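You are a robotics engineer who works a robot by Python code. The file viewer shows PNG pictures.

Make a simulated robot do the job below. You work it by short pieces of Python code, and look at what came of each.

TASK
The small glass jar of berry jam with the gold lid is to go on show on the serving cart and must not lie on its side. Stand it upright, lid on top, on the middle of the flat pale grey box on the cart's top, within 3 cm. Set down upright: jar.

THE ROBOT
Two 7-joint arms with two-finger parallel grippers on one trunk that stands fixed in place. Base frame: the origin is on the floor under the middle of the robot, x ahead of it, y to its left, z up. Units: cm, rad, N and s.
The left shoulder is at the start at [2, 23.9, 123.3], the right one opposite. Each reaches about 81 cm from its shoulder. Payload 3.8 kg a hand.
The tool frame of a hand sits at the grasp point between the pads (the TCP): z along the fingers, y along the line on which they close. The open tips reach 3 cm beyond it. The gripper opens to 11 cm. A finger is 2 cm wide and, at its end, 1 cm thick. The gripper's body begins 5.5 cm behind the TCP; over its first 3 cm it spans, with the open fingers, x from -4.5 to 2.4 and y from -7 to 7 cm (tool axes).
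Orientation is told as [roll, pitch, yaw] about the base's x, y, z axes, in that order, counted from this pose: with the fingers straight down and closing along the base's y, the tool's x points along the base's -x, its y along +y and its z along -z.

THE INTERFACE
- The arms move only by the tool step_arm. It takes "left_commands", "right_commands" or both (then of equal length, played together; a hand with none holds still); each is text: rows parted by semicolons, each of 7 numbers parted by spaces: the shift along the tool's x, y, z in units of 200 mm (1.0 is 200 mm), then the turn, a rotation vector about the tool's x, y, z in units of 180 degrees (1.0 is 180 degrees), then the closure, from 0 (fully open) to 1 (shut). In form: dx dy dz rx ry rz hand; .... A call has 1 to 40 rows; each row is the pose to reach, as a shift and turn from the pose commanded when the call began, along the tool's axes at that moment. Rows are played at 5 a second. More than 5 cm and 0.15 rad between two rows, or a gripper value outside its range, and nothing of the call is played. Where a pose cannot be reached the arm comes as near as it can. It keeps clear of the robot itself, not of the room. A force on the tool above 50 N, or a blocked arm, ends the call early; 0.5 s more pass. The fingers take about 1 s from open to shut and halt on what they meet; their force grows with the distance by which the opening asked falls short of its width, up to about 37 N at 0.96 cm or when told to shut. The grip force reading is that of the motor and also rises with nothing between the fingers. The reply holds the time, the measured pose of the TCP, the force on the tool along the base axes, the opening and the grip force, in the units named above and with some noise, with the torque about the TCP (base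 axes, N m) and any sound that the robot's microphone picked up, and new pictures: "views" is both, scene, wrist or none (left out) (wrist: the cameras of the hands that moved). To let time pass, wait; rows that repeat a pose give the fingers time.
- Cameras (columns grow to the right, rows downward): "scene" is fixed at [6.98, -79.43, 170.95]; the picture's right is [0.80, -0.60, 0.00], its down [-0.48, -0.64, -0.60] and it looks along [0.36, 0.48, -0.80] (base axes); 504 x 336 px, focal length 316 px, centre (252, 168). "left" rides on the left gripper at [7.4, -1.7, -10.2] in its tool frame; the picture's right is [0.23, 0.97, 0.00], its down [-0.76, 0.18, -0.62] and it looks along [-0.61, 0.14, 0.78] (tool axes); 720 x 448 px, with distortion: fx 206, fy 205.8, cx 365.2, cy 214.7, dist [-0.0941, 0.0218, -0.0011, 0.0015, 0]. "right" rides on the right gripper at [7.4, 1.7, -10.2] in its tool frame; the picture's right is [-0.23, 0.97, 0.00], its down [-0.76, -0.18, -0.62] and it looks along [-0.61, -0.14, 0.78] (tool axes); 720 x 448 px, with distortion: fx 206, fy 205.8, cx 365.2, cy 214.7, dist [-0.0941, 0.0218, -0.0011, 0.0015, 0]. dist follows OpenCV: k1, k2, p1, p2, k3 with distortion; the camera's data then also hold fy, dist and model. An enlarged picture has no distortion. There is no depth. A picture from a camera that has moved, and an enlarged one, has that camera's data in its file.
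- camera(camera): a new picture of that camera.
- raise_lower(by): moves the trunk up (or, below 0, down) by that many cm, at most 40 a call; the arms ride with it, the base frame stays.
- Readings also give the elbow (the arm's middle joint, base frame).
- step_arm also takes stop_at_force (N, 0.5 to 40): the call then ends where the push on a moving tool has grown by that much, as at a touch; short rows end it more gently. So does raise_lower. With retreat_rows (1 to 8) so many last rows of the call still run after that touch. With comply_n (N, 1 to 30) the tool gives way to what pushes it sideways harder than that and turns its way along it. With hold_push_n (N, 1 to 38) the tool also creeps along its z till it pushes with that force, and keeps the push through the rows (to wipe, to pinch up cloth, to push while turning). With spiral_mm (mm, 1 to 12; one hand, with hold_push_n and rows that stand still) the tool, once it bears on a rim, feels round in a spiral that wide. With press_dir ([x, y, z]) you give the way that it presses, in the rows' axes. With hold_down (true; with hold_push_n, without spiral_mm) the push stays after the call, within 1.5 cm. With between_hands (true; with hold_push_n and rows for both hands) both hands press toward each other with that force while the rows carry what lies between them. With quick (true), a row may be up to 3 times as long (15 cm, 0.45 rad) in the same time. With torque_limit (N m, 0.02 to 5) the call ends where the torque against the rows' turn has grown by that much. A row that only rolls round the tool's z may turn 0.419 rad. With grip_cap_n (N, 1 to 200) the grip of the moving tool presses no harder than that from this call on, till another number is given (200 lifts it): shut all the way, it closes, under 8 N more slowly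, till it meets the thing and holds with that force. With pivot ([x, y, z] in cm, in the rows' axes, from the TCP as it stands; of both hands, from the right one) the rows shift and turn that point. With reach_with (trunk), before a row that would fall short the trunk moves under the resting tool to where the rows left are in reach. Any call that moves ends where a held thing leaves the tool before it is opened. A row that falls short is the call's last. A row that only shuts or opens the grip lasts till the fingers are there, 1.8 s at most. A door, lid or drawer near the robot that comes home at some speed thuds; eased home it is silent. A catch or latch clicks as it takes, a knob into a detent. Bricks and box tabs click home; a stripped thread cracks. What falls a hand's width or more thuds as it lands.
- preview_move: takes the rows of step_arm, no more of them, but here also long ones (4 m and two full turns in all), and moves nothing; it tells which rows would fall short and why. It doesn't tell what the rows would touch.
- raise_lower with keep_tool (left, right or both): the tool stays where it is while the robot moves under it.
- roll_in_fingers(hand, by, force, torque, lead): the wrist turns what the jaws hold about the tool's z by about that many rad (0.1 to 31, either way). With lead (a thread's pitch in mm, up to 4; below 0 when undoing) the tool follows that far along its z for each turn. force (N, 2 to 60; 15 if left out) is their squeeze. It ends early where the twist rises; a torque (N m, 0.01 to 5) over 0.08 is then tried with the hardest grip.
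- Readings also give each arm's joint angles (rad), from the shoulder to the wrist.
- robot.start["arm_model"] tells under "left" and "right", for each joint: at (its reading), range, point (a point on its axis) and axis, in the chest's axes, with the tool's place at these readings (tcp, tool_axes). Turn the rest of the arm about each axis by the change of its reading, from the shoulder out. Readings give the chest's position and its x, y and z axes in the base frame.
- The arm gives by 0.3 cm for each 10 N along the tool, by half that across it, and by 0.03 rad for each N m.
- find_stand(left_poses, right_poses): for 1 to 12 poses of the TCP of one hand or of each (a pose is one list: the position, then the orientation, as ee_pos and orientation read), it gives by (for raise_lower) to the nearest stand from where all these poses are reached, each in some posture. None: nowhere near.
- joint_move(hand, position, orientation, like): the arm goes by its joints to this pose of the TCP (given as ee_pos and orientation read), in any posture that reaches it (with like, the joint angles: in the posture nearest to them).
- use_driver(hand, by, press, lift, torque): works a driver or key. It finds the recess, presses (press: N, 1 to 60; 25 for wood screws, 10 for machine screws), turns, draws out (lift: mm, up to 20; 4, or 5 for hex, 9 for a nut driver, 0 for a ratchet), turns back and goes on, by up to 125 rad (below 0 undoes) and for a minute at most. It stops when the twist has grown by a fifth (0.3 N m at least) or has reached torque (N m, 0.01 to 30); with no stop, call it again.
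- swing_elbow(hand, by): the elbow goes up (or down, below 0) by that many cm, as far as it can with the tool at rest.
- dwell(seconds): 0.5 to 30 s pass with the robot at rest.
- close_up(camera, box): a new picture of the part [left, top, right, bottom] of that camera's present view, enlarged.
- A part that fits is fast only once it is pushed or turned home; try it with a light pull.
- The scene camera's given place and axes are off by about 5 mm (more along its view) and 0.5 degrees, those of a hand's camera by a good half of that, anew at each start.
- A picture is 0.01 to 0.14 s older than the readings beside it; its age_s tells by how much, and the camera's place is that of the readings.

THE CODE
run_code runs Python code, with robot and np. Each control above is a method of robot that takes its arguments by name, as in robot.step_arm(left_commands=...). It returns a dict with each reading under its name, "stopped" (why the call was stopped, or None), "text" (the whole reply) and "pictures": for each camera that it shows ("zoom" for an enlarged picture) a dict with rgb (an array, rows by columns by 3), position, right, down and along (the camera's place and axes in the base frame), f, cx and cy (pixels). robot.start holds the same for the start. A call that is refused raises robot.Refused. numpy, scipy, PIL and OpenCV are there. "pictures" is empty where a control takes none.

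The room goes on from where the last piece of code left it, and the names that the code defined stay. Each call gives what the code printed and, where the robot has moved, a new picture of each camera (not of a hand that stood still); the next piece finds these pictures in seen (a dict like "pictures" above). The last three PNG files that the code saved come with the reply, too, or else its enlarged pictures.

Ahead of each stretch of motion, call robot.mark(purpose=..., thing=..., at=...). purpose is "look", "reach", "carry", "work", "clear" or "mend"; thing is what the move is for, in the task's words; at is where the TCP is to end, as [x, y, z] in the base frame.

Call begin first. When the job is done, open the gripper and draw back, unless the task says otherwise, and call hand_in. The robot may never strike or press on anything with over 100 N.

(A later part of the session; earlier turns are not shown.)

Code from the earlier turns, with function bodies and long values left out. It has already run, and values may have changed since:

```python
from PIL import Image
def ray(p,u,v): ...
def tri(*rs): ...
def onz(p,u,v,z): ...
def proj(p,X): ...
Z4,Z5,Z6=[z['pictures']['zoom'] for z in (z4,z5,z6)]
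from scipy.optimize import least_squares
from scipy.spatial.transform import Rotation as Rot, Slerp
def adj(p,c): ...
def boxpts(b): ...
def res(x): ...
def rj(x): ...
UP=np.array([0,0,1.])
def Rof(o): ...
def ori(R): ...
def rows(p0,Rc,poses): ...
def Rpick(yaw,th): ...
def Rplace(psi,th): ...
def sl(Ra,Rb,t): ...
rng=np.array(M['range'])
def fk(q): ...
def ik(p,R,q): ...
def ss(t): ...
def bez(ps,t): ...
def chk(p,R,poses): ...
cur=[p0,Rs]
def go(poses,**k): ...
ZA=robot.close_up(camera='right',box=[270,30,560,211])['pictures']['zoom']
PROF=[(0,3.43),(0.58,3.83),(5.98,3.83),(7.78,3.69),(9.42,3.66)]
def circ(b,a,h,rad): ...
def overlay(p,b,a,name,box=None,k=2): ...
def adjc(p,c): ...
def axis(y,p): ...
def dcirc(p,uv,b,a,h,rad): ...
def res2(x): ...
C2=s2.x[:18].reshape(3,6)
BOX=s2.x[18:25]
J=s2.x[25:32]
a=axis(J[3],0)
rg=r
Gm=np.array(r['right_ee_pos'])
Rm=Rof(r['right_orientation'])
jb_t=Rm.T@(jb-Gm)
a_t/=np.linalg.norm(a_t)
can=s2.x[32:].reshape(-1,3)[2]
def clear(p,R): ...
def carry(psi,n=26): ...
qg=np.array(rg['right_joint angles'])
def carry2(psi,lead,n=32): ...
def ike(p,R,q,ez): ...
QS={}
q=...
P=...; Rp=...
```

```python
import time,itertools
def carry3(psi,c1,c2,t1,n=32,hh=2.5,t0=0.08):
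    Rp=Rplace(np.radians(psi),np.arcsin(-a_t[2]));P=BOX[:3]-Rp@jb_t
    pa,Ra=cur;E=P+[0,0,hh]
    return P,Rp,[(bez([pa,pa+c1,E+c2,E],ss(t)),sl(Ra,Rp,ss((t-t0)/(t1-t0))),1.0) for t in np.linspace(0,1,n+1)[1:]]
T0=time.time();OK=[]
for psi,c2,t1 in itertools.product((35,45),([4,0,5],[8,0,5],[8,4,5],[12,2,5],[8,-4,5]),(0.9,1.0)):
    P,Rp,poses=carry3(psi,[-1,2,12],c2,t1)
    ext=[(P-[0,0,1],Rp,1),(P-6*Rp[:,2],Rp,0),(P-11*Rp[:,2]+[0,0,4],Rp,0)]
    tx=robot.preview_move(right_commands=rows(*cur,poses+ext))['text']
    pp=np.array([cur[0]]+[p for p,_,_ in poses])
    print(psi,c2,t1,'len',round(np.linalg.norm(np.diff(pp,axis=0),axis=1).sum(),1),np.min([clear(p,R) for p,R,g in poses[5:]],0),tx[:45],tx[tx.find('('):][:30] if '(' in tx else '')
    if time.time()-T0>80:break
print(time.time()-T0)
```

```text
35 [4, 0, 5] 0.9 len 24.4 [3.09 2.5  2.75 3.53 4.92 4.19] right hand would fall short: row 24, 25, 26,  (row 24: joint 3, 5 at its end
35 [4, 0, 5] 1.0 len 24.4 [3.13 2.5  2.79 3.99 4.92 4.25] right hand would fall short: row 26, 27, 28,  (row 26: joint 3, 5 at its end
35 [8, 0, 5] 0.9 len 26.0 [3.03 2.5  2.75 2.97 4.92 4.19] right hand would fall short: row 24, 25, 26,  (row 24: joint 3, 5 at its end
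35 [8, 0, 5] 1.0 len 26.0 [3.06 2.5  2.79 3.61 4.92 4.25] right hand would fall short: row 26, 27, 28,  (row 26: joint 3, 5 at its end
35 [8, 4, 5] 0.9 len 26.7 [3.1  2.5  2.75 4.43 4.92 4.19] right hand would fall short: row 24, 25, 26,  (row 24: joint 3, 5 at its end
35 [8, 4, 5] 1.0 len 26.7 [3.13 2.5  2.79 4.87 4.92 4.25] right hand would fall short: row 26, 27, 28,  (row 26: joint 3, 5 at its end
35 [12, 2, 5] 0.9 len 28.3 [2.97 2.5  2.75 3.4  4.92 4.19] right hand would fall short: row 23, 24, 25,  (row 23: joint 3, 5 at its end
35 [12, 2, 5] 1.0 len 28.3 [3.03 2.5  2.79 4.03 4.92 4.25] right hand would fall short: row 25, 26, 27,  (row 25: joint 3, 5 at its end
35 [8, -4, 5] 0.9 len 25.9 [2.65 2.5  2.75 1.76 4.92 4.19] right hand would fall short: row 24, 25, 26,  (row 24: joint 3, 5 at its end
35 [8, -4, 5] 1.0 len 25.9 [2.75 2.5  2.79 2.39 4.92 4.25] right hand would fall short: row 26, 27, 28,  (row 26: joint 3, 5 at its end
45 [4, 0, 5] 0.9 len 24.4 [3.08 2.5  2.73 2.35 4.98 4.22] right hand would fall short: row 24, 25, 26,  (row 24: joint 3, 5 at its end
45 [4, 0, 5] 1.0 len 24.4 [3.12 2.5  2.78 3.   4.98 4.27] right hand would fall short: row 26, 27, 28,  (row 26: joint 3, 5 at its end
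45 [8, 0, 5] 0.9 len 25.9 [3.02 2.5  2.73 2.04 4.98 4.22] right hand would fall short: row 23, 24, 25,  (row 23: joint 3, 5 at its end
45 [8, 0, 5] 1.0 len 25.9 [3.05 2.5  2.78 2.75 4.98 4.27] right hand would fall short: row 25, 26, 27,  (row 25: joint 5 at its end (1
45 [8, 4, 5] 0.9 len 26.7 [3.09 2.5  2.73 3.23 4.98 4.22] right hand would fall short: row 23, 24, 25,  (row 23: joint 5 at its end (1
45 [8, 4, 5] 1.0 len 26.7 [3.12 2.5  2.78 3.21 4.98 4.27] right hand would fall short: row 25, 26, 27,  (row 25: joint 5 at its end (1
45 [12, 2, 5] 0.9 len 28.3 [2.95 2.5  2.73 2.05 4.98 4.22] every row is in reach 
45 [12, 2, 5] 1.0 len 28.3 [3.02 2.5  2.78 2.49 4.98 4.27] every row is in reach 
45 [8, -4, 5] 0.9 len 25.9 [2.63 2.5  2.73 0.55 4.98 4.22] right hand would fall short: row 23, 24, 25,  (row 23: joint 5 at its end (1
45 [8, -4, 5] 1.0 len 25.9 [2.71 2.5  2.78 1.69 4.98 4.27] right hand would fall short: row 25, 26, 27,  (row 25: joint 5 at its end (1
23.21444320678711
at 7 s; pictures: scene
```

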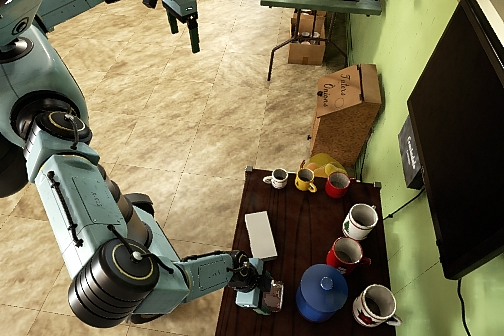

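```python
def dcan(Q):
    Q=np.atleast_2d(Q);rr=np.linalg.norm(Q[:,:2]-can[:2],axis=1)
    return np.minimum(np.hypot(np.maximum(rr-6.3,0),np.maximum(Q[:,2]-94,0)),np.hypot(np.maximum(rr-1.7,0),np.maximum(Q[:,2]-96,0))).min()
body_t=np.array([[x_,y_,z_] for x_ in(-4.5,0,2.4) for y_ in(-7,0,7) for z_ in(-5.5,-8.5,-12)])
def armclear(p,R):
    return min(dcan(p+body_t@R.T),dcan([p-R[:,2]*k for k in(12,15,17,19)])-6)
T0=time.time()
for psi,c2,hh in itertools.product((40,45),([10,4,6],[13,4,6],[16,4,6],[13,7,6],[16,7,6],[13,3,10],[16,3,10]),(2.5,)):
    P,Rp,poses=carry3(psi,[-1,3,12],c2,1.0,hh=hh)
    ext=[(P-[0,0,1],Rp,1),(P-6*Rp[:,2],Rp,0),(P-11*Rp[:,2]+[0,0,4],Rp,0)]
    tx=robot.preview_move(right_commands=rows(*cur,poses+ext))['text']
    pp=np.array([cur[0]]+[p for p,_,_ in poses])
    print(psi,c2,'len',round(np.linalg.norm(np.diff(pp,axis=0),axis=1).sum(),1),'max',pp.max(0),'arm',round(min(armclear(p,R) for p,R,g in poses),1),round(armclear(P,Rp),1),tx[:22],tx[tx.find('('):][:30] if '(' in tx else '')
print(time.time()-T0)
zz=robot.close_up(camera='scene',box=[200,230,359,336])
```

```text
40 [10, 4, 6] len 28.0 max [ 37.16 -47.8   92.88] arm 4.3 5.4 right hand would fall  (row 26: joint 3, 5 at its end
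40 [13, 4, 6] len 29.6 max [ 38.33 -47.8   92.88] arm 4.2 5.4 right hand would fall  (row 25: joint 5 at its end (1
40 [16, 4, 6] len 31.3 max [ 39.57 -47.8   92.88] arm 4.1 5.4 every row is in reach 
40 [13, 7, 6] len 30.5 max [ 38.33 -46.88  92.88] arm 4.8 5.4 right hand would fall  (row 25: joint 5 at its end (1
40 [16, 7, 6] len 32.1 max [ 39.57 -46.88  92.88] arm 4.7 5.4 every row is in reach 
40 [13, 3, 10] len 31.3 max [ 38.33 -48.05  94.59] arm 4.1 5.4 right hand would fall  (row 26: joint 3, 5 at its end
40 [16, 3, 10] len 32.9 max [ 39.57 -48.05  94.59] arm 4.0 5.4 right hand would fall  (row 25: joint 5 at its end (1
45 [10, 4, 6] len 28.0 max [ 37.21 -47.85  92.88] arm 3.8 4.3 right hand would fall  (row 25: joint 5 at its end (1
45 [13, 4, 6] len 29.6 max [ 38.38 -47.85  92.88] arm 3.7 4.3 every row is in reach 
45 [16, 4, 6] len 31.3 max [ 39.61 -47.85  92.88] arm 3.6 4.3 every row is in reach 
45 [13, 7, 6] len 30.5 max [ 38.38 -46.93  92.88] arm 4.1 4.3 every row is in reach 
45 [16, 7, 6] len 32.1 max [ 39.61 -46.93  92.88] arm 4.0 4.3 every row is in reach 
45 [13, 3, 10] len 31.2 max [ 38.38 -48.1   94.59] arm 3.5 4.3 right hand would fall  (row 26: joint 5 at its end (1
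45 [16, 3, 10] len 32.8 max [ 39.61 -48.1   94.59] arm 3.5 4.3 every row is in reach 
13.158944129943848
at 7 s; pictures: scene, 076_zoom.png
```

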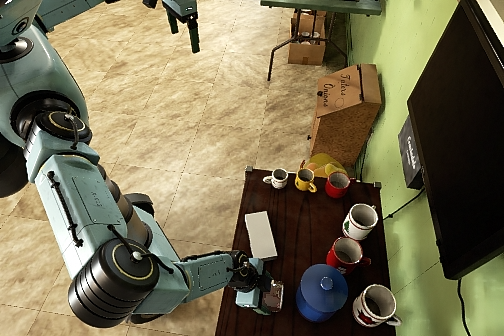

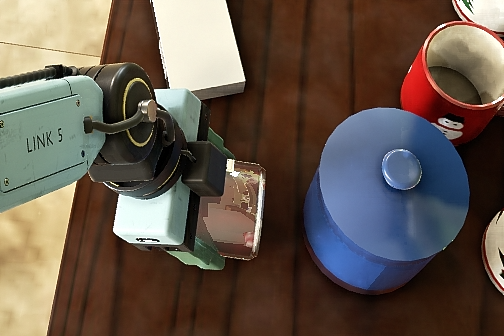

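```python
P,Rp,poses=carry3(45,[-1,3,13],[15.5,6,5.5],1.0,n=32,hh=2.5)
ext=[(P-[0,0,1],Rp,1),(P-6*Rp[:,2],Rp,0),(P-11*Rp[:,2]+[0,0,4],Rp,0)]
tx=robot.preview_move(right_commands=rows(*cur,poses+ext))['text']
cl=np.min([clear(p,R) for p,R,g in poses[5:]],0)
print(tx,cl,chk(*cur,poses),min(armclear(p,R) for p,R,g in poses))
if 'every row' in tx and cl.min()>2:
    robot.mark(purpose='carry',thing='small glass jar of berry jam',at=[round(float(v),1) for v in P])
    r=go(poses)
    print(cur[0],ori(cur[1]).round(3).tolist())
```

```text
every row is in reach [3.2  2.5  3.02 2.6  4.82 4.51] [np.float64(1.7921820981753303), 0.10692819724789414] 3.936028729126966
clock: 10.7
left_ee_pos: [42.16, -1.27, 122.23]
left_orientation: [0.0, 0.001, 0.0]
left_ft_force: [-0.5, -0.6, 0.1]
left_wrist_torque: [0.01, -0.01, 0.0]
left_finger_gap: 11.01
left_gripper_force: 0.1
left_joint angles: [1.681, 0.099, -1.145, 1.436, 1.628, -2.018, 1.374]
left_elbow: [34.13, 24.14, 128.12]
right_ee_pos: [26.98, -59.62, 89.39]
right_orientation: [0.14, -0.311, -0.98]
right_ft_force: [0.1, -0.8, 0.0]
right_wrist_torque: [0.01, 0.01, 0.01]
right_finger_gap: 4.14
right_gripper_force: 0.1
right_joint angles: [-0.122, 1.922, -0.843, 1.89, 1.094, -0.351, 1.623]
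right_elbow: [4.88, -54.72, 131.85]
right joints allow a turn about the tool's z of: [1.571, -6.283]
trunk travel left (down, up): [-33.1, 23.9]
chest position: [0.09, -0.03, 123.51]
chest axes: [[1.0, 0.0, 0.0], [0.0, 1.0, 0.0], [0.0, 0.0, 1.0]]
stopped in row 10 (right hand): the held thing left the tool; the commanded pose is now the measured one
[ 26.98 -59.62  89.39] [0.14, -0.311, -0.98]
at 11 s; pictures: scene, right
```

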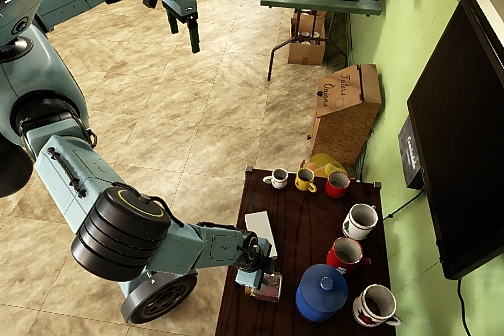

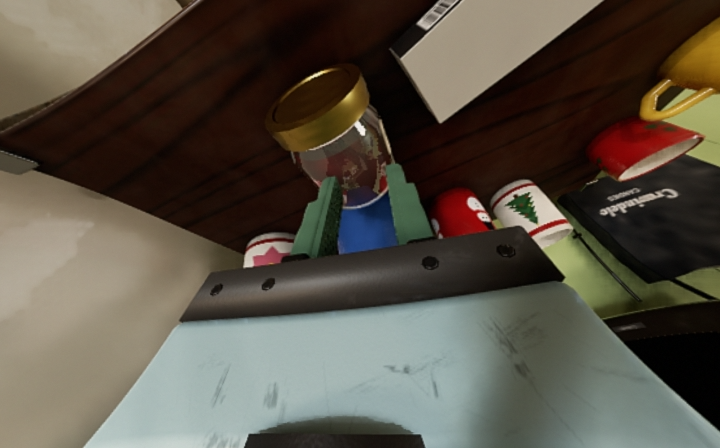

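```python
W3=seen['right'];r3=r
for i in range(12):print(i+1,poses[i][0],ori(poses[i][1]))
ZB=robot.close_up(camera='right',box=[220,40,540,240])['pictures']['zoom']
ZC=robot.close_up(camera='scene',box=[225,255,309,311])['pictures']['zoom']
ZD=robot.close_up(camera='scene',box=[230,156,410,336])['pictures']['zoom']
overlay(adjc(ZB,C2[1]),None,a,'o1.png',BOX);overlay(adjc(ZC,C2[0]),None,a,'o2.png',BOX)
Image.fromarray(np.hstack([Z4['rgb'],ZD['rgb']])).save('o3.png')
```

```text
1 [ 25.17 -62.74  83.47] [-0.   -0.47 -0.78]
2 [ 25.15 -62.66  83.79] [-0.   -0.47 -0.78]
3 [ 25.15 -62.52  84.29] [ 0.   -0.47 -0.78]
4 [ 25.19 -62.31  84.95] [ 0.01 -0.46 -0.79]
5 [ 25.3  -62.01  85.72] [ 0.03 -0.45 -0.82]
6 [ 25.53 -61.6   86.58] [ 0.05 -0.42 -0.85]
7 [ 25.89 -61.09  87.48] [ 0.08 -0.39 -0.89]
8 [ 26.4  -60.46  88.39] [ 0.11 -0.35 -0.94]
9 [ 27.09 -59.71  89.27] [ 0.14 -0.31 -0.99]
10 [ 27.95 -58.85  90.1 ] [ 0.18 -0.25 -1.04]
11 [ 28.96 -57.88  90.86] [ 0.21 -0.19 -1.1 ]
12 [ 30.11 -56.83  91.52] [ 0.24 -0.13 -1.15]
at 12 s; pictures: o1.png, o2.png, o3.png
```

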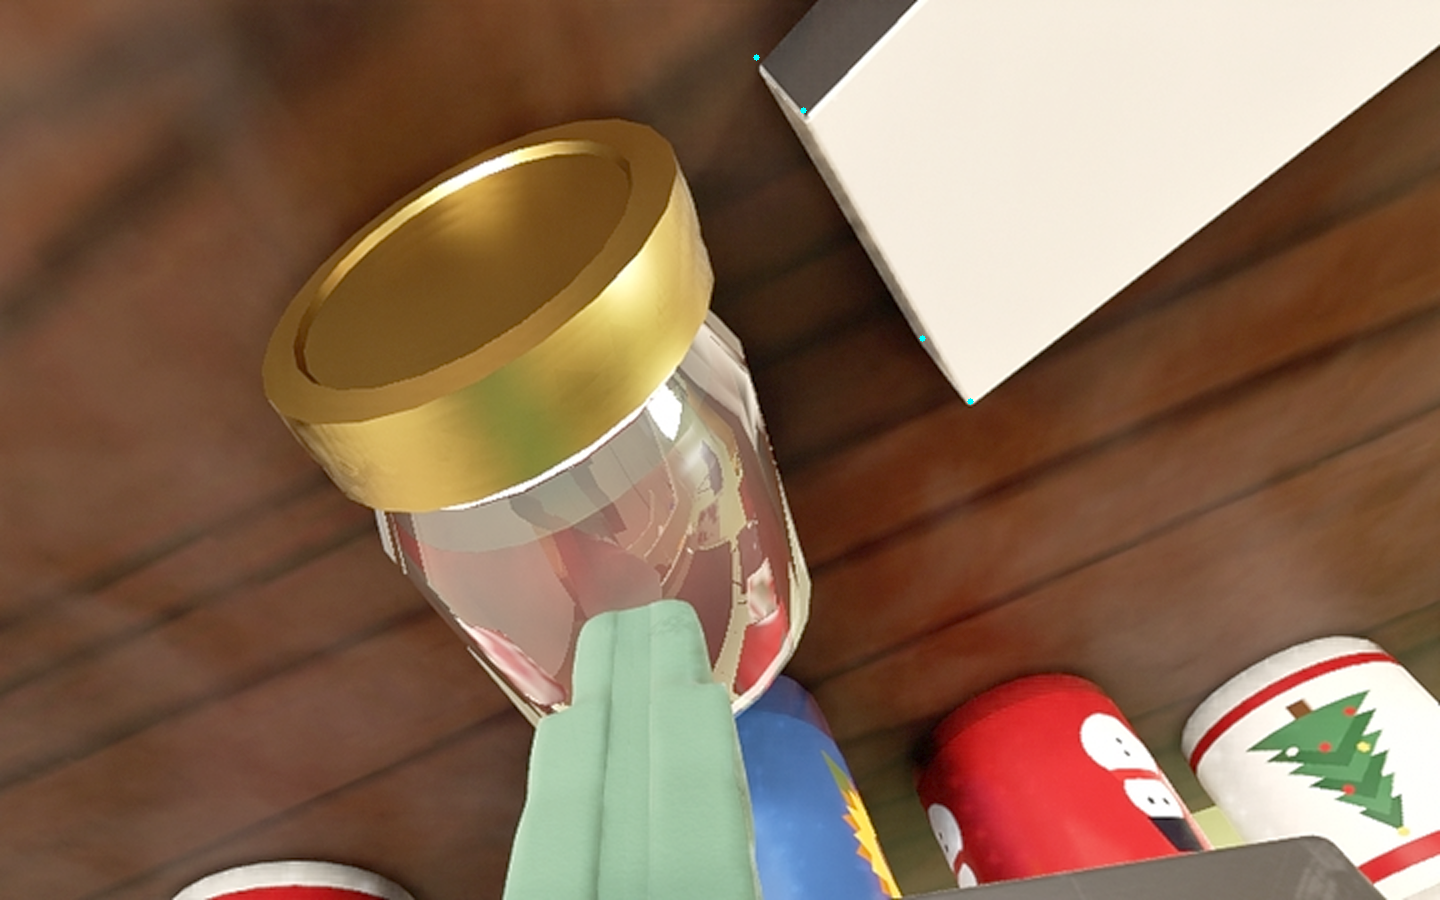

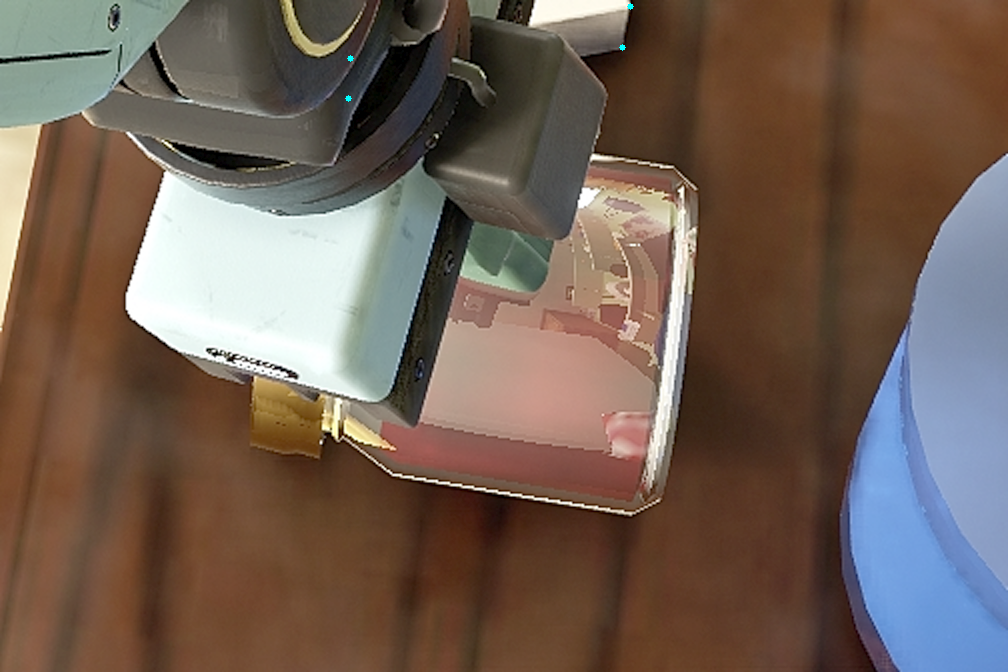

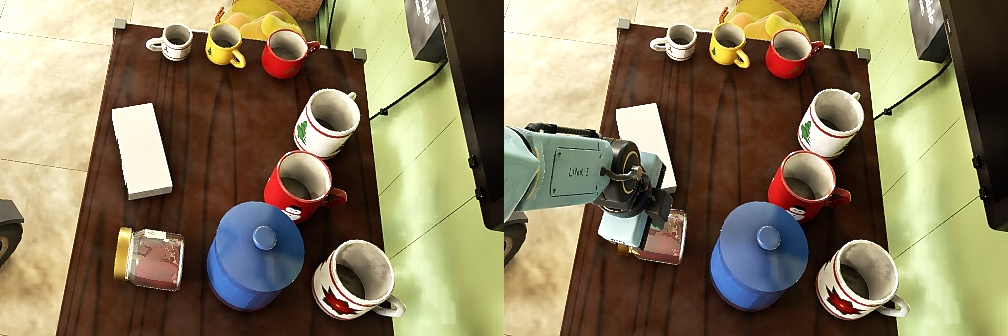

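```python
sil3=[(0,ZC,(594,154)),(0,ZC,(674,166)),(0,ZC,(393,475)),(0,ZC,(633,514)),(1,ZB,(386,552)),(1,ZB,(510,698)),(1,ZB,(742,348)),(1,ZB,(811,580))]
rim3=[(1,ZB,uv) for uv in [(262,375),(283,308),(345,243),(430,183),(530,135),(610,119),(660,133),(677,170),(655,235),(590,310),(490,378),(400,415),(320,424),(272,405)]]+[(0,ZC,(250,447))]
def rj3(x):
    a=axis(x[3],x[4]);r=[]
    for c,p,uv in sil3:
        o,d=ray(adjc(p,C2[c]),uv[0]/2,uv[1]/2);n=np.cross(a,d);n/=np.linalg.norm(n);r.append((abs((o-x[:3])@n)-J[5])/0.07)
    for c,p,uv in rim3:r.append(dcirc(adjc(p,C2[c]),np.array(uv)/2,x[:3],a,9.42,J[6])/1.5)
    return r
s3=least_squares(rj3,np.r_[J[:3]+[2.3,2.3,0],J[3:5]],loss='soft_l1');J3=s3.x
print(J3,np.degrees(J3[3:]),J3[:3]-J[:3],np.abs(s3.fun).max())
overlay(adjc(ZB,C2[1]),J3[:3],axis(*J3[3:]),'o1.png',BOX)
# pad corners in the tool frame
pA=np.array([22.19,-60.15,90.78]);RA=Rof([0,-0.47,-0.785])
for uv,y_ in[((823,640),5.5),((821,755),5.5),((112,792),-5.5),((163,885),-5.5)]:
    o,d=ray(adjc(ZA,C2[1]),uv[0]/2,uv[1]/2);o=RA.T@(o-pA);d=RA.T@d;print(o+d*(y_-o[1])/d[1])
ZB2=robot.close_up(camera='right',box=[220,40,540,240])
print(np.abs(ZB2['pictures']['zoom']['rgb'].astype(int)-ZB['rgb']).mean(),ZB2['text'])
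```

```text
[ 30.58 -63.32  82.47   2.34   0.  ] [134.27   0.11] [2.1  2.73 0.05] 1.5363280899937477
[1.12 5.5  2.42]
[-0.8   5.5   2.49]
[ 1.07 -5.5   2.55]
[-0.82 -5.5   2.55]
4.5332757201646094 2.04 times; it has an f, cx and cy of its own
at 12 s; pictures: o1.png
```

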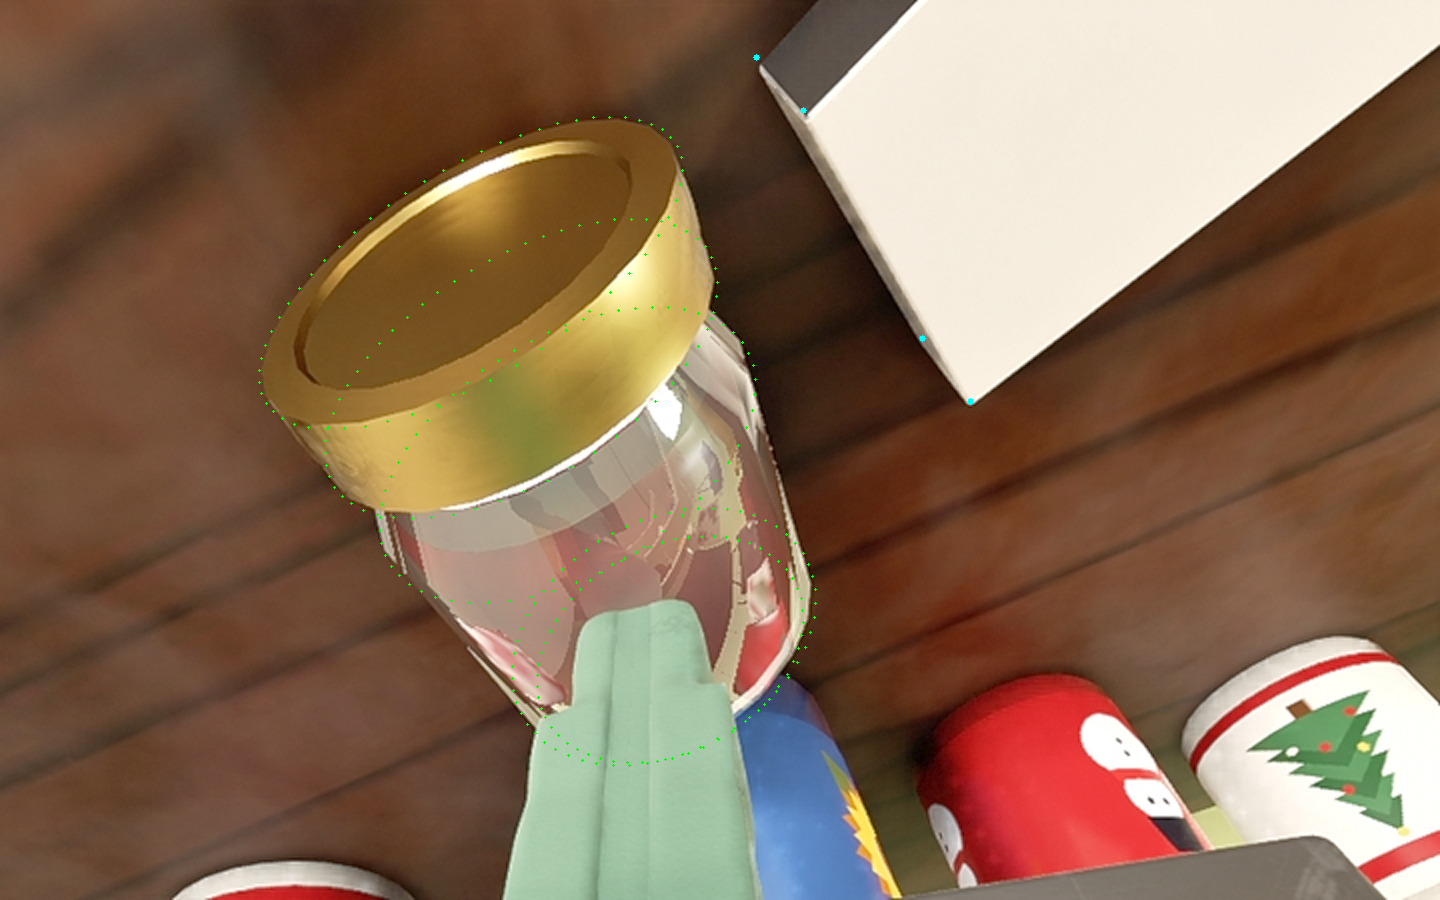

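```python
jb=J3[:3].copy();a=axis(J3[3],0);th=np.radians(23)
Rg=Rpick(J3[3],th);G=jb+4.0*a-0.15*Rg[:,2]+0.1*Rg[:,1]
jb_t=Rg.T@(jb-G);jb_t[1]=0;a_t=Rg.T@a
jar_t=np.vstack([circ(jb_t,a_t,h,rad) for h,rad in PROF])
pa,Ra=cur;pre=G-7.6*Rg[:,2]
print(pa,pre,G)
op=0.14
pos1=[(pa+(pre-pa)*ss(t)+UP*0.5*np.sin(np.pi*t),sl(Ra,Rg,ss(t)),op) for t in np.linspace(0,1,8)[1:]]
pos2=[(pre+(G-pre)*ss(t),Rg,op) for t in np.linspace(0,1,7)[1:]]
sv=list(cur);cur[:]=[G+[0,0,3],Rg]
for psi,c2 in itertools.product((30,38,45),([0,0,4],[5,2,4],[10,4,4],[15,6,4])):
    P,Rp,poses=carry3(psi,[-0.5,2,9],c2,0.95,n=26,t0=0)
    ext=[(P-[0,0,1],Rp,1),(P-6*Rp[:,2],Rp,0),(P-11*Rp[:,2]+[0,0,4],Rp,0)]
    tx=robot.preview_move(right_commands=rows(*sv,pos1[::2]+pos2[1::2]+[(G+[0,0,3],Rg,1)]+poses+ext))['text']
    print(psi,c2,np.min([clear(p,R) for p,R,g in poses],0),round(min(armclear(p,R) for p,R,g in poses+ext),1),tx[:22],tx[tx.find('('):][:30] if '(' in tx else '')
cur[:]=sv
```

```text
[ 26.98 -59.62  89.39] [ 25.74 -58.22  89.6 ] [ 27.82 -60.34  82.6 ]
30 [0, 0, 4] [3.24 2.5  3.04 4.34 2.44 3.83] 4.8 right hand would fall  (row 27: joint 3, 5 at its end
30 [5, 2, 4] [3.24 2.5  3.04 4.27 2.44 3.83] 4.7 right hand would fall  (row 27: joint 3, 5 at its end
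30 [10, 4, 4] [3.24 2.5  3.04 4.69 2.44 3.83] 5.0 right hand would fall  (row 25: joint 5 at its end (1
30 [15, 6, 4] [3.24 2.5  3.04 5.07 2.44 3.83] 5.2 every row is in reach 
38 [0, 0, 4] [3.23 2.5  3.04 3.42 2.44 3.84] 3.8 right hand would fall  (row 27: joint 3, 5 at its end
38 [5, 2, 4] [3.23 2.5  3.04 3.65 2.44 3.84] 3.9 right hand would fall  (row 26: joint 3, 5 at its end
38 [10, 4, 4] [3.23 2.5  3.04 3.44 2.44 3.84] 4.4 every row is in reach 
38 [15, 6, 4] [3.23 2.5  3.04 3.05 2.44 3.84] 5.1 every row is in reach 
45 [0, 0, 4] [3.23 2.5  3.03 2.8  2.44 3.84] 3.1 right hand would fall  (row 27: joint 3, 5 at its end
45 [5, 2, 4] [3.23 2.5  3.03 2.41 2.44 3.84] 3.4 right hand would fall  (row 26: joint 5 at its end (1
45 [10, 4, 4] [3.23 2.5  3.03 1.9  2.44 3.84] 3.9 every row is in reach 
45 [15, 6, 4] [3.23 2.5  3.03 1.54 2.44 3.84] 3.8 every row is in reach
at 12 s; pictures: scene, right
```

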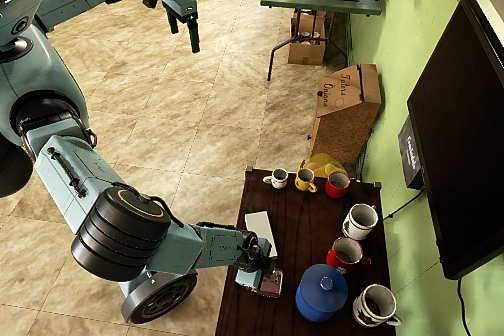

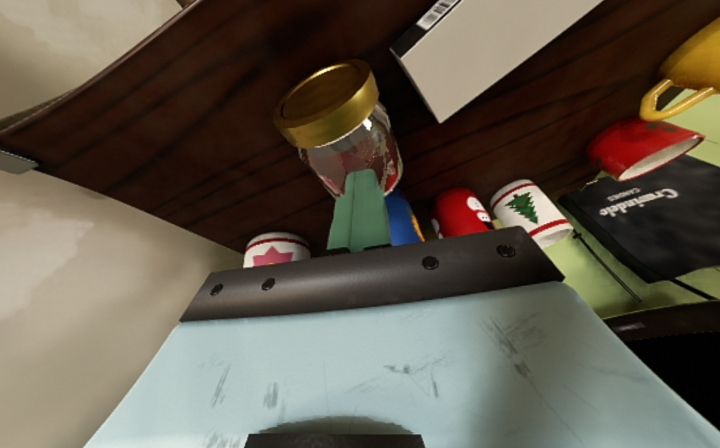

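```python
robot.mark(purpose='mend',thing='small glass jar of berry jam',at=[round(float(v),1) for v in G])
r=go(pos1,grip_cap_n=200)
ZE=robot.close_up(camera='right',box=[220,40,540,240])['pictures']['zoom']
overlay(adjc(ZE,C2[1]),J3[:3],axis(*J3[3:]),'o1.png',BOX)
```

```text
clock: 13.8
left_ee_pos: [42.17, -1.27, 122.23]
left_orientation: [0.0, 0.001, 0.0]
left_ft_force: [0.4, -0.2, 0.8]
left_wrist_torque: [0.01, 0.02, 0.0]
left_finger_gap: 11.01
left_gripper_force: 0.0
left_joint angles: [1.681, 0.099, -1.145, 1.436, 1.628, -2.018, 1.374]
left_elbow: [34.13, 24.14, 128.12]
right_ee_pos: [25.8, -58.22, 89.52]
right_orientation: [0.005, -0.402, -0.803]
right_ft_force: [0.1, 0.3, 0.7]
right_wrist_torque: [0.01, -0.04, 0.0]
right_finger_gap: 9.5
right_gripper_force: 0.0
right_joint angles: [-0.023, 1.906, -0.916, 2.014, 0.759, -0.529, 1.761]
right_elbow: [4.08, -55.31, 131.57]
right joints allow a turn about the tool's z of: [1.396, -6.283]
trunk travel left (down, up): [-33.1, 23.9]
chest position: [0.09, -0.03, 123.51]
chest axes: [[1.0, 0.0, 0.0], [0.0, 1.0, 0.0], [0.0, 0.0, 1.0]]
at 14 s; pictures: scene, right, o1.png
```

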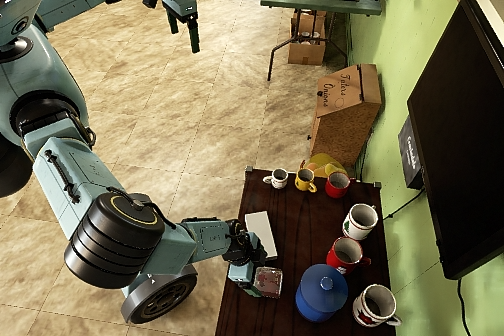

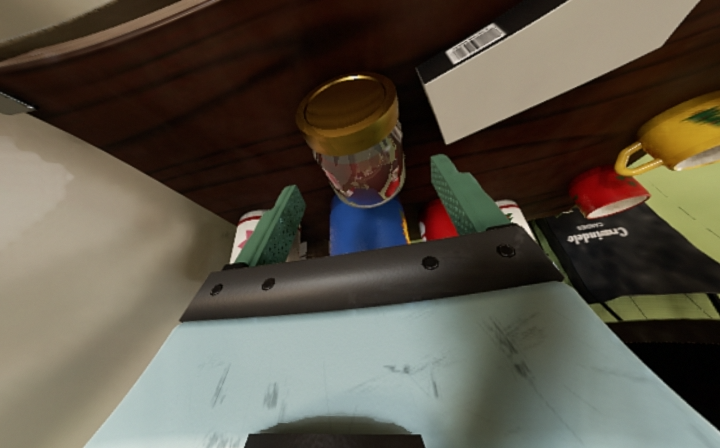

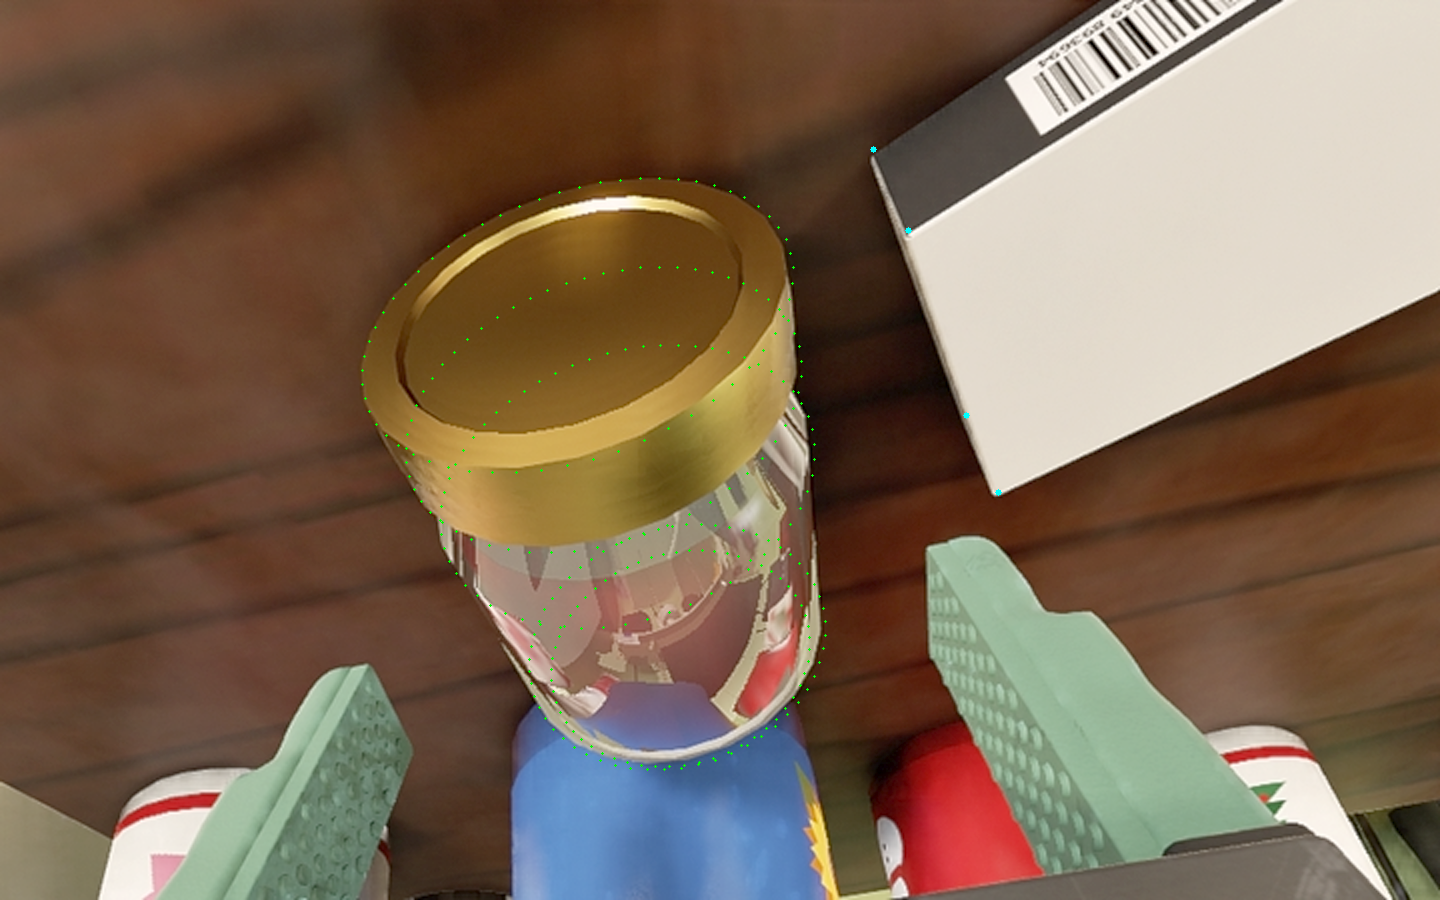

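```python
robot.mark(purpose='mend',thing='small glass jar of berry jam',at=[round(float(v),1) for v in G])
r=go(pos2,stop_at_force=6)
if r['stopped'] is None:
    r=go([(G,Rg,1.0)],grip_cap_n=200)
```

```text
clock: 17.2
left_ee_pos: [42.17, -1.29, 122.22]
left_orientation: [0.0, 0.001, 0.0]
left_ft_force: [-0.9, -0.5, -0.6]
left_wrist_torque: [-0.02, -0.03, 0.0]
left_finger_gap: 11.01
left_gripper_force: 0.1
left_joint angles: [1.681, 0.099, -1.145, 1.436, 1.628, -2.018, 1.374]
left_elbow: [34.13, 24.14, 128.12]
right_ee_pos: [27.8, -60.35, 82.48]
right_orientation: [0.005, -0.399, -0.803]
right_ft_force: [0.1, 0.2, -0.4]
right_wrist_torque: [0.03, 0.02, -0.03]
right_finger_gap: 9.5
right_gripper_force: 0.0
right_joint angles: [-0.066, 1.639, -0.831, 1.759, 0.777, -0.562, 1.574]
right_elbow: [3.98, -55.95, 123.41]
right joints allow a turn about the tool's z of: [1.396, -6.283]
trunk travel left (down, up): [-33.1, 23.9]
chest position: [0.1, -0.05, 123.51]
chest axes: [[1.0, 0.0, -0.0001], [0.0, 1.0, 0.0002], [0.0001, -0.0002, 1.0]]
clock: 18.3
left_ee_pos: [42.17, -1.27, 122.23]
left_orientation: [0.0, 0.001, 0.0]
left_ft_force: [0.4, -0.4, -0.5]
left_mean force: [-0.18, 0.12, -0.08]
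left_wrist_torque: [0.01, 0.0, 0.0]
left_finger_gap: 11.01
left_gripper_force: 0.1
left_joint angles: [1.681, 0.099, -1.145, 1.436, 1.628, -2.018, 1.374]
left_elbow: [34.13, 24.14, 128.12]
right_ee_pos: [27.77, -60.37, 82.5]
right_orientation: [0.005, -0.399, -0.803]
right_ft_force: [-0.1, 1.0, -0.3]
right_mean force: [-0.02, -0.07, -0.14]
right_wrist_torque: [0.0, 0.02, -0.01]
right_finger_gap: 7.3
right_gripper_force: 37.6
right_joint angles: [-0.066, 1.641, -0.831, 1.759, 0.775, -0.562, 1.576]
right_elbow: [3.98, -55.95, 123.41]
right joints allow a turn about the tool's z of: [1.396, -6.283]
trunk travel left (down, up): [-33.1, 23.9]
chest position: [0.09, -0.03, 123.51]
chest axes: [[1.0, 0.0, 0.0], [0.0, 1.0, 0.0], [0.0, 0.0, 1.0]]
at 18 s; pictures: scene, right
```

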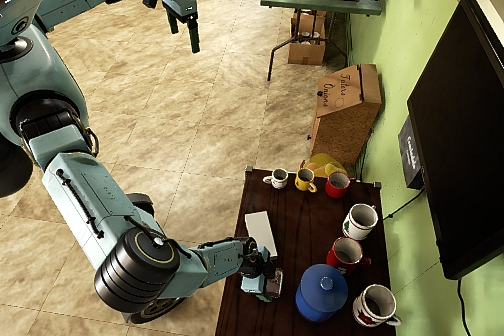

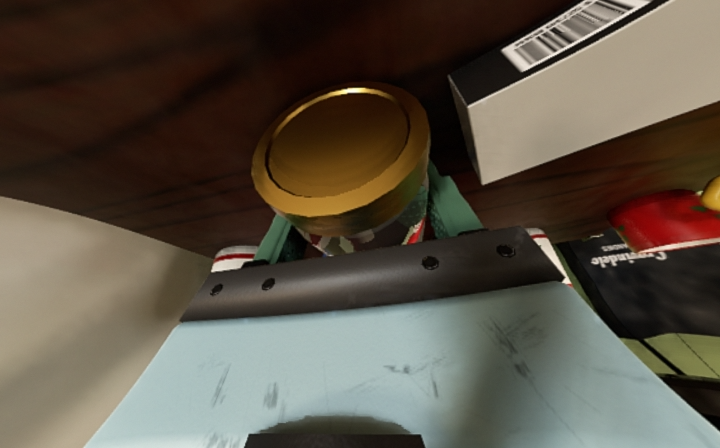

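```python
W4=seen['right'];rg=r
ZF=robot.close_up(camera='right',box=[220,60,508,240])['pictures']['zoom']
robot.mark(purpose='carry',thing='small glass jar of berry jam',at=[round(float(v),1) for v in G+[0,0,2]])
r=go([(G+UP*2*ss(t),Rg,1.0) for t in np.linspace(0,1,5)[1:]])
ZG=robot.close_up(camera='right',box=[220,60,508,240])['pictures']['zoom']
Image.fromarray(np.vstack([ZF['rgb'],ZG['rgb']])).save('o1.png')
```

```text
clock: 19.5
left_ee_pos: [42.19, -1.31, 122.22]
left_orientation: [0.0, 0.001, 0.0]
left_ft_force: [-0.2, -0.3, 0.3]
left_wrist_torque: [0.05, 0.01, 0.01]
left_finger_gap: 11.01
left_gripper_force: 0.2
left_joint angles: [1.681, 0.099, -1.145, 1.436, 1.628, -2.018, 1.374]
left_elbow: [34.13, 24.14, 128.12]
right_ee_pos: [27.83, -60.21, 84.42]
right_orientation: [0.005, -0.399, -0.803]
right_ft_force: [-1.0, -0.8, -4.8]
right_wrist_torque: [0.01, 0.03, 0.0]
right_finger_gap: 7.3
right_gripper_force: 37.3
right_joint angles: [-0.059, 1.703, -0.833, 1.808, 0.813, -0.559, 1.581]
right_elbow: [4.07, -56.05, 125.36]
right joints allow a turn about the tool's z of: [1.396, -6.283]
trunk travel left (down, up): [-33.1, 23.9]
chest position: [0.11, -0.07, 123.51]
chest axes: [[1.0, 0.0, -0.0002], [0.0, 1.0, 0.0004], [0.0002, -0.0004, 1.0]]
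at 20 s; pictures: scene, right, o1.png
```

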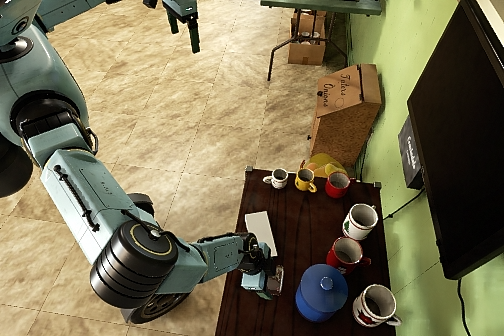

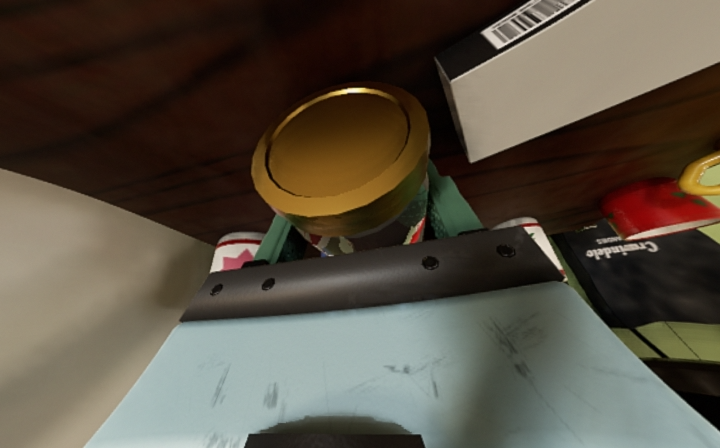

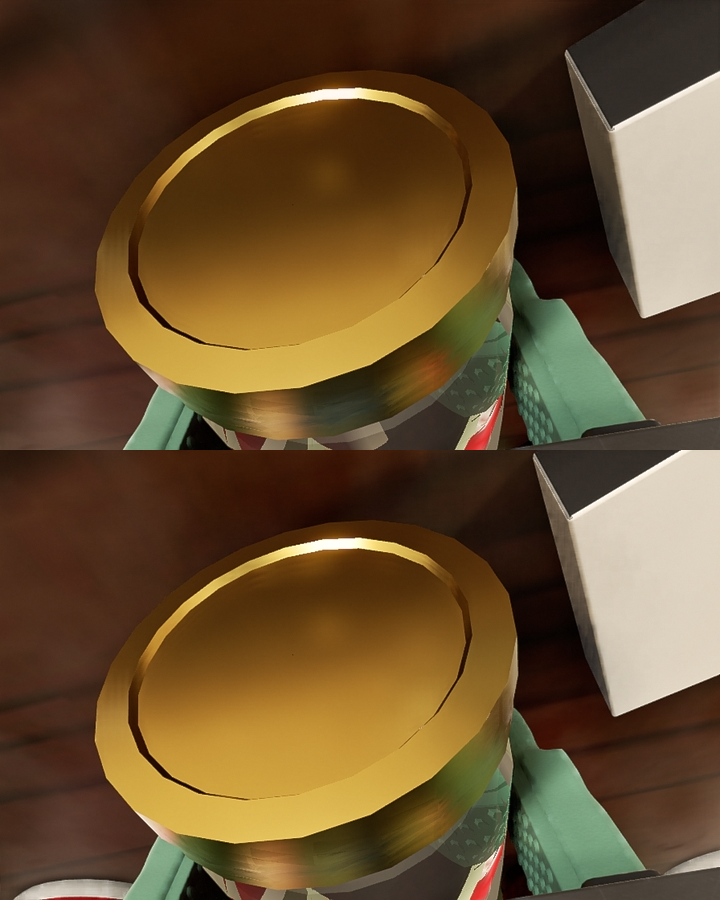

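```python
Gm=np.array(rg['right_ee_pos']);Rm=Rof(rg['right_orientation'])
jb_t=Rm.T@(jb-Gm);jb_t[1]=0;a_t=Rm.T@a;a_t[1]=0;a_t/=np.linalg.norm(a_t)
jar_t=np.vstack([circ(jb_t,a_t,h,rad) for h,rad in PROF]);print(jb_t,np.degrees(np.arcsin(-a_t[2])))
for psi,c2 in itertools.product((32,38,43),([0,0,3],[4,2,3],[8,3,3],[12,5,3])):
    P,Rp,poses=carry3(psi,[0,2,9],c2,0.97,n=30,t0=0.03)
    ext=[(P-[0,0,1],Rp,1),(P-6*Rp[:,2],Rp,0),(P-11*Rp[:,2]+[0,0,4],Rp,0)]
    tx=robot.preview_move(right_commands=rows(*cur,poses+ext))['text']
    print(psi,c2,np.min([clear(p,R) for p,R,g in poses],0),round(min(armclear(p,R) for p,R,g in poses+ext),1),tx[:22],tx[tx.find('('):][:30] if '(' in tx else '')
```

```text
[-3.74  0.    1.61] 22.862056238936464
32 [0, 0, 3] [3.2  2.5  2.13 4.02 2.15 2.84] 4.5 right hand would fall  (row 22: joint 3, 5 at its end
32 [4, 2, 3] [3.2  2.5  2.13 4.25 2.14 2.84] 4.6 right hand would fall  (row 22: joint 3, 5 at its end
32 [8, 3, 3] [3.2  2.5  2.13 4.39 2.14 2.84] 4.6 right hand would fall  (row 21: joint 5 at its end (1
32 [12, 5, 3] [3.2  2.5  2.13 4.59 2.13 2.84] 5.3 every row is in reach 
38 [0, 0, 3] [3.2  2.5  2.13 3.43 2.15 2.84] 3.8 right hand would fall  (row 22: joint 3, 5 at its end
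38 [4, 2, 3] [3.2  2.5  2.13 3.85 2.14 2.84] 4.1 right hand would fall  (row 22: joint 3, 5 at its end
38 [8, 3, 3] [3.2  2.5  2.13 3.44 2.14 2.84] 4.2 every row is in reach 
38 [12, 5, 3] [3.2  2.5  2.13 3.18 2.13 2.84] 4.9 every row is in reach 
43 [0, 0, 3] [3.2  2.5  2.13 3.09 2.15 2.84] 3.3 right hand would fall  (row 22: joint 3, 5 at its end
43 [4, 2, 3] [3.2  2.5  2.13 2.93 2.14 2.84] 3.7 right hand would fall  (row 21: joint 5 at its end (1
43 [8, 3, 3] [3.2  2.5  2.13 2.31 2.13 2.84] 4.0 every row is in reach 
43 [12, 5, 3] [3.2  2.5  2.13 2.03 2.13 2.84] 4.4 every row is in reach
at 20 s; pictures: scene
```

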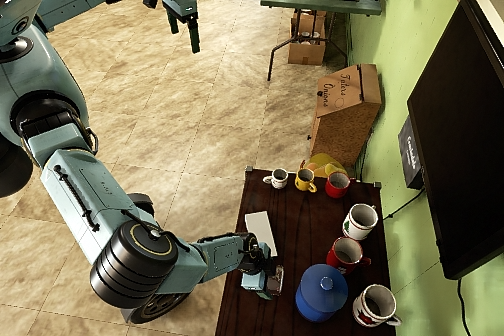

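```python
P,Rp,poses=carry3(39,[0,2,9.5],[12,5,3],0.97,n=32,t0=0.03)
ext=[(P-[0,0,1],Rp,1),(P-6*Rp[:,2],Rp,0),(P-11*Rp[:,2]+[0,0,4],Rp,0)]
tx=robot.preview_move(right_commands=rows(*cur,poses+ext))['text']
cl=np.min([clear(p,R) for p,R,g in poses],0)
print(tx,cl,chk(*cur,poses),min(armclear(p,R) for p,R,g in poses))
if 'every row' in tx and cl.min()>2:
    robot.mark(purpose='carry',thing='small glass jar of berry jam',at=[round(float(v),1) for v in P])
    r=go(poses)
    print(cur[0],ori(cur[1]).round(3).tolist())
```

```text
every row is in reach [3.2  2.5  2.12 2.92 2.14 2.83] [np.float64(1.4380079094966016), 0.10703738998464984] 4.823535053817394
clock: 26.2
left_ee_pos: [42.18, -1.3, 122.22]
left_orientation: [0.0, 0.001, 0.0]
left_ft_force: [-0.4, 1.0, 0.3]
left_wrist_torque: [0.03, -0.03, -0.01]
left_finger_gap: 11.01
left_gripper_force: 0.1
left_joint angles: [1.679, 0.101, -1.145, 1.438, 1.627, -2.016, 1.375]
left_elbow: [34.03, 24.45, 128.18]
right_ee_pos: [35.17, -47.97, 88.01]
right_orientation: [0.006, 1.169, -2.452]
right_ft_force: [0.4, 0.6, -3.8]
right_wrist_torque: [0.0, -0.02, -0.03]
right_finger_gap: 7.3
right_gripper_force: 36.9
right_joint angles: [-0.627, 1.138, 0.138, 1.524, 2.735, -0.719, 1.23]
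right_elbow: [-3.15, -53.29, 111.34]
right joints allow a turn about the tool's z of: [1.745, -4.712]
trunk travel left (down, up): [-33.1, 23.9]
chest position: [0.04, -0.04, 123.66]
chest axes: [[1.0, 0.0, -0.0002], [0.0, 1.0, 0.0002], [0.0002, -0.0002, 1.0]]
[ 35.02 -47.92  88.12] [-0.0, 1.172, -2.461]
at 26 s; pictures: scene, right
```

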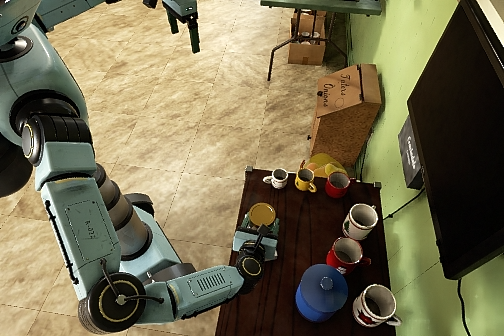

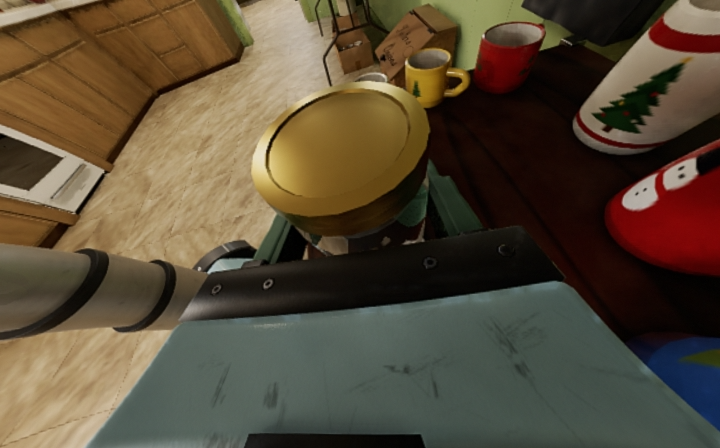

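```python
ZH=robot.close_up(camera='right',box=[220,60,508,240])['pictures']['zoom']
ZI=robot.close_up(camera='scene',box=[205,190,325,270])['pictures']['zoom']
pn=np.array(r['right_ee_pos']);Rn=Rof(r['right_orientation'])
print('bottom',pn+Rn@jb_t,'axis',(Rn@a_t).round(4).tolist(),BOX)
overlay(adjc(ZH,C2[1]),pn+Rn@jb_t,Rn@a_t,'o1.png',BOX,k=1);overlay(adjc(ZI,C2[0]),pn+Rn@jb_t,Rn@a_t,'o2.png',BOX)
down=[(cur[0]+np.array([-0.1,0.03,0])*min(1,d/2)-UP*d,cur[1],1.0) for d in[0.4,0.9,1.4,1.8,2.05,2.25,2.45,2.65,2.85,3.05,3.25]]
print(robot.preview_move(right_commands=rows(*cur,down))['text'])
```

```text
bottom [ 35.19 -47.96  83.94] axis [0.0007, 0.0036, 1.0] [ 35.05 -47.9   81.55   1.12  14.94   6.93   2.7 ]
every row is in reach
at 26 s; pictures: scene, o1.png, o2.png
```

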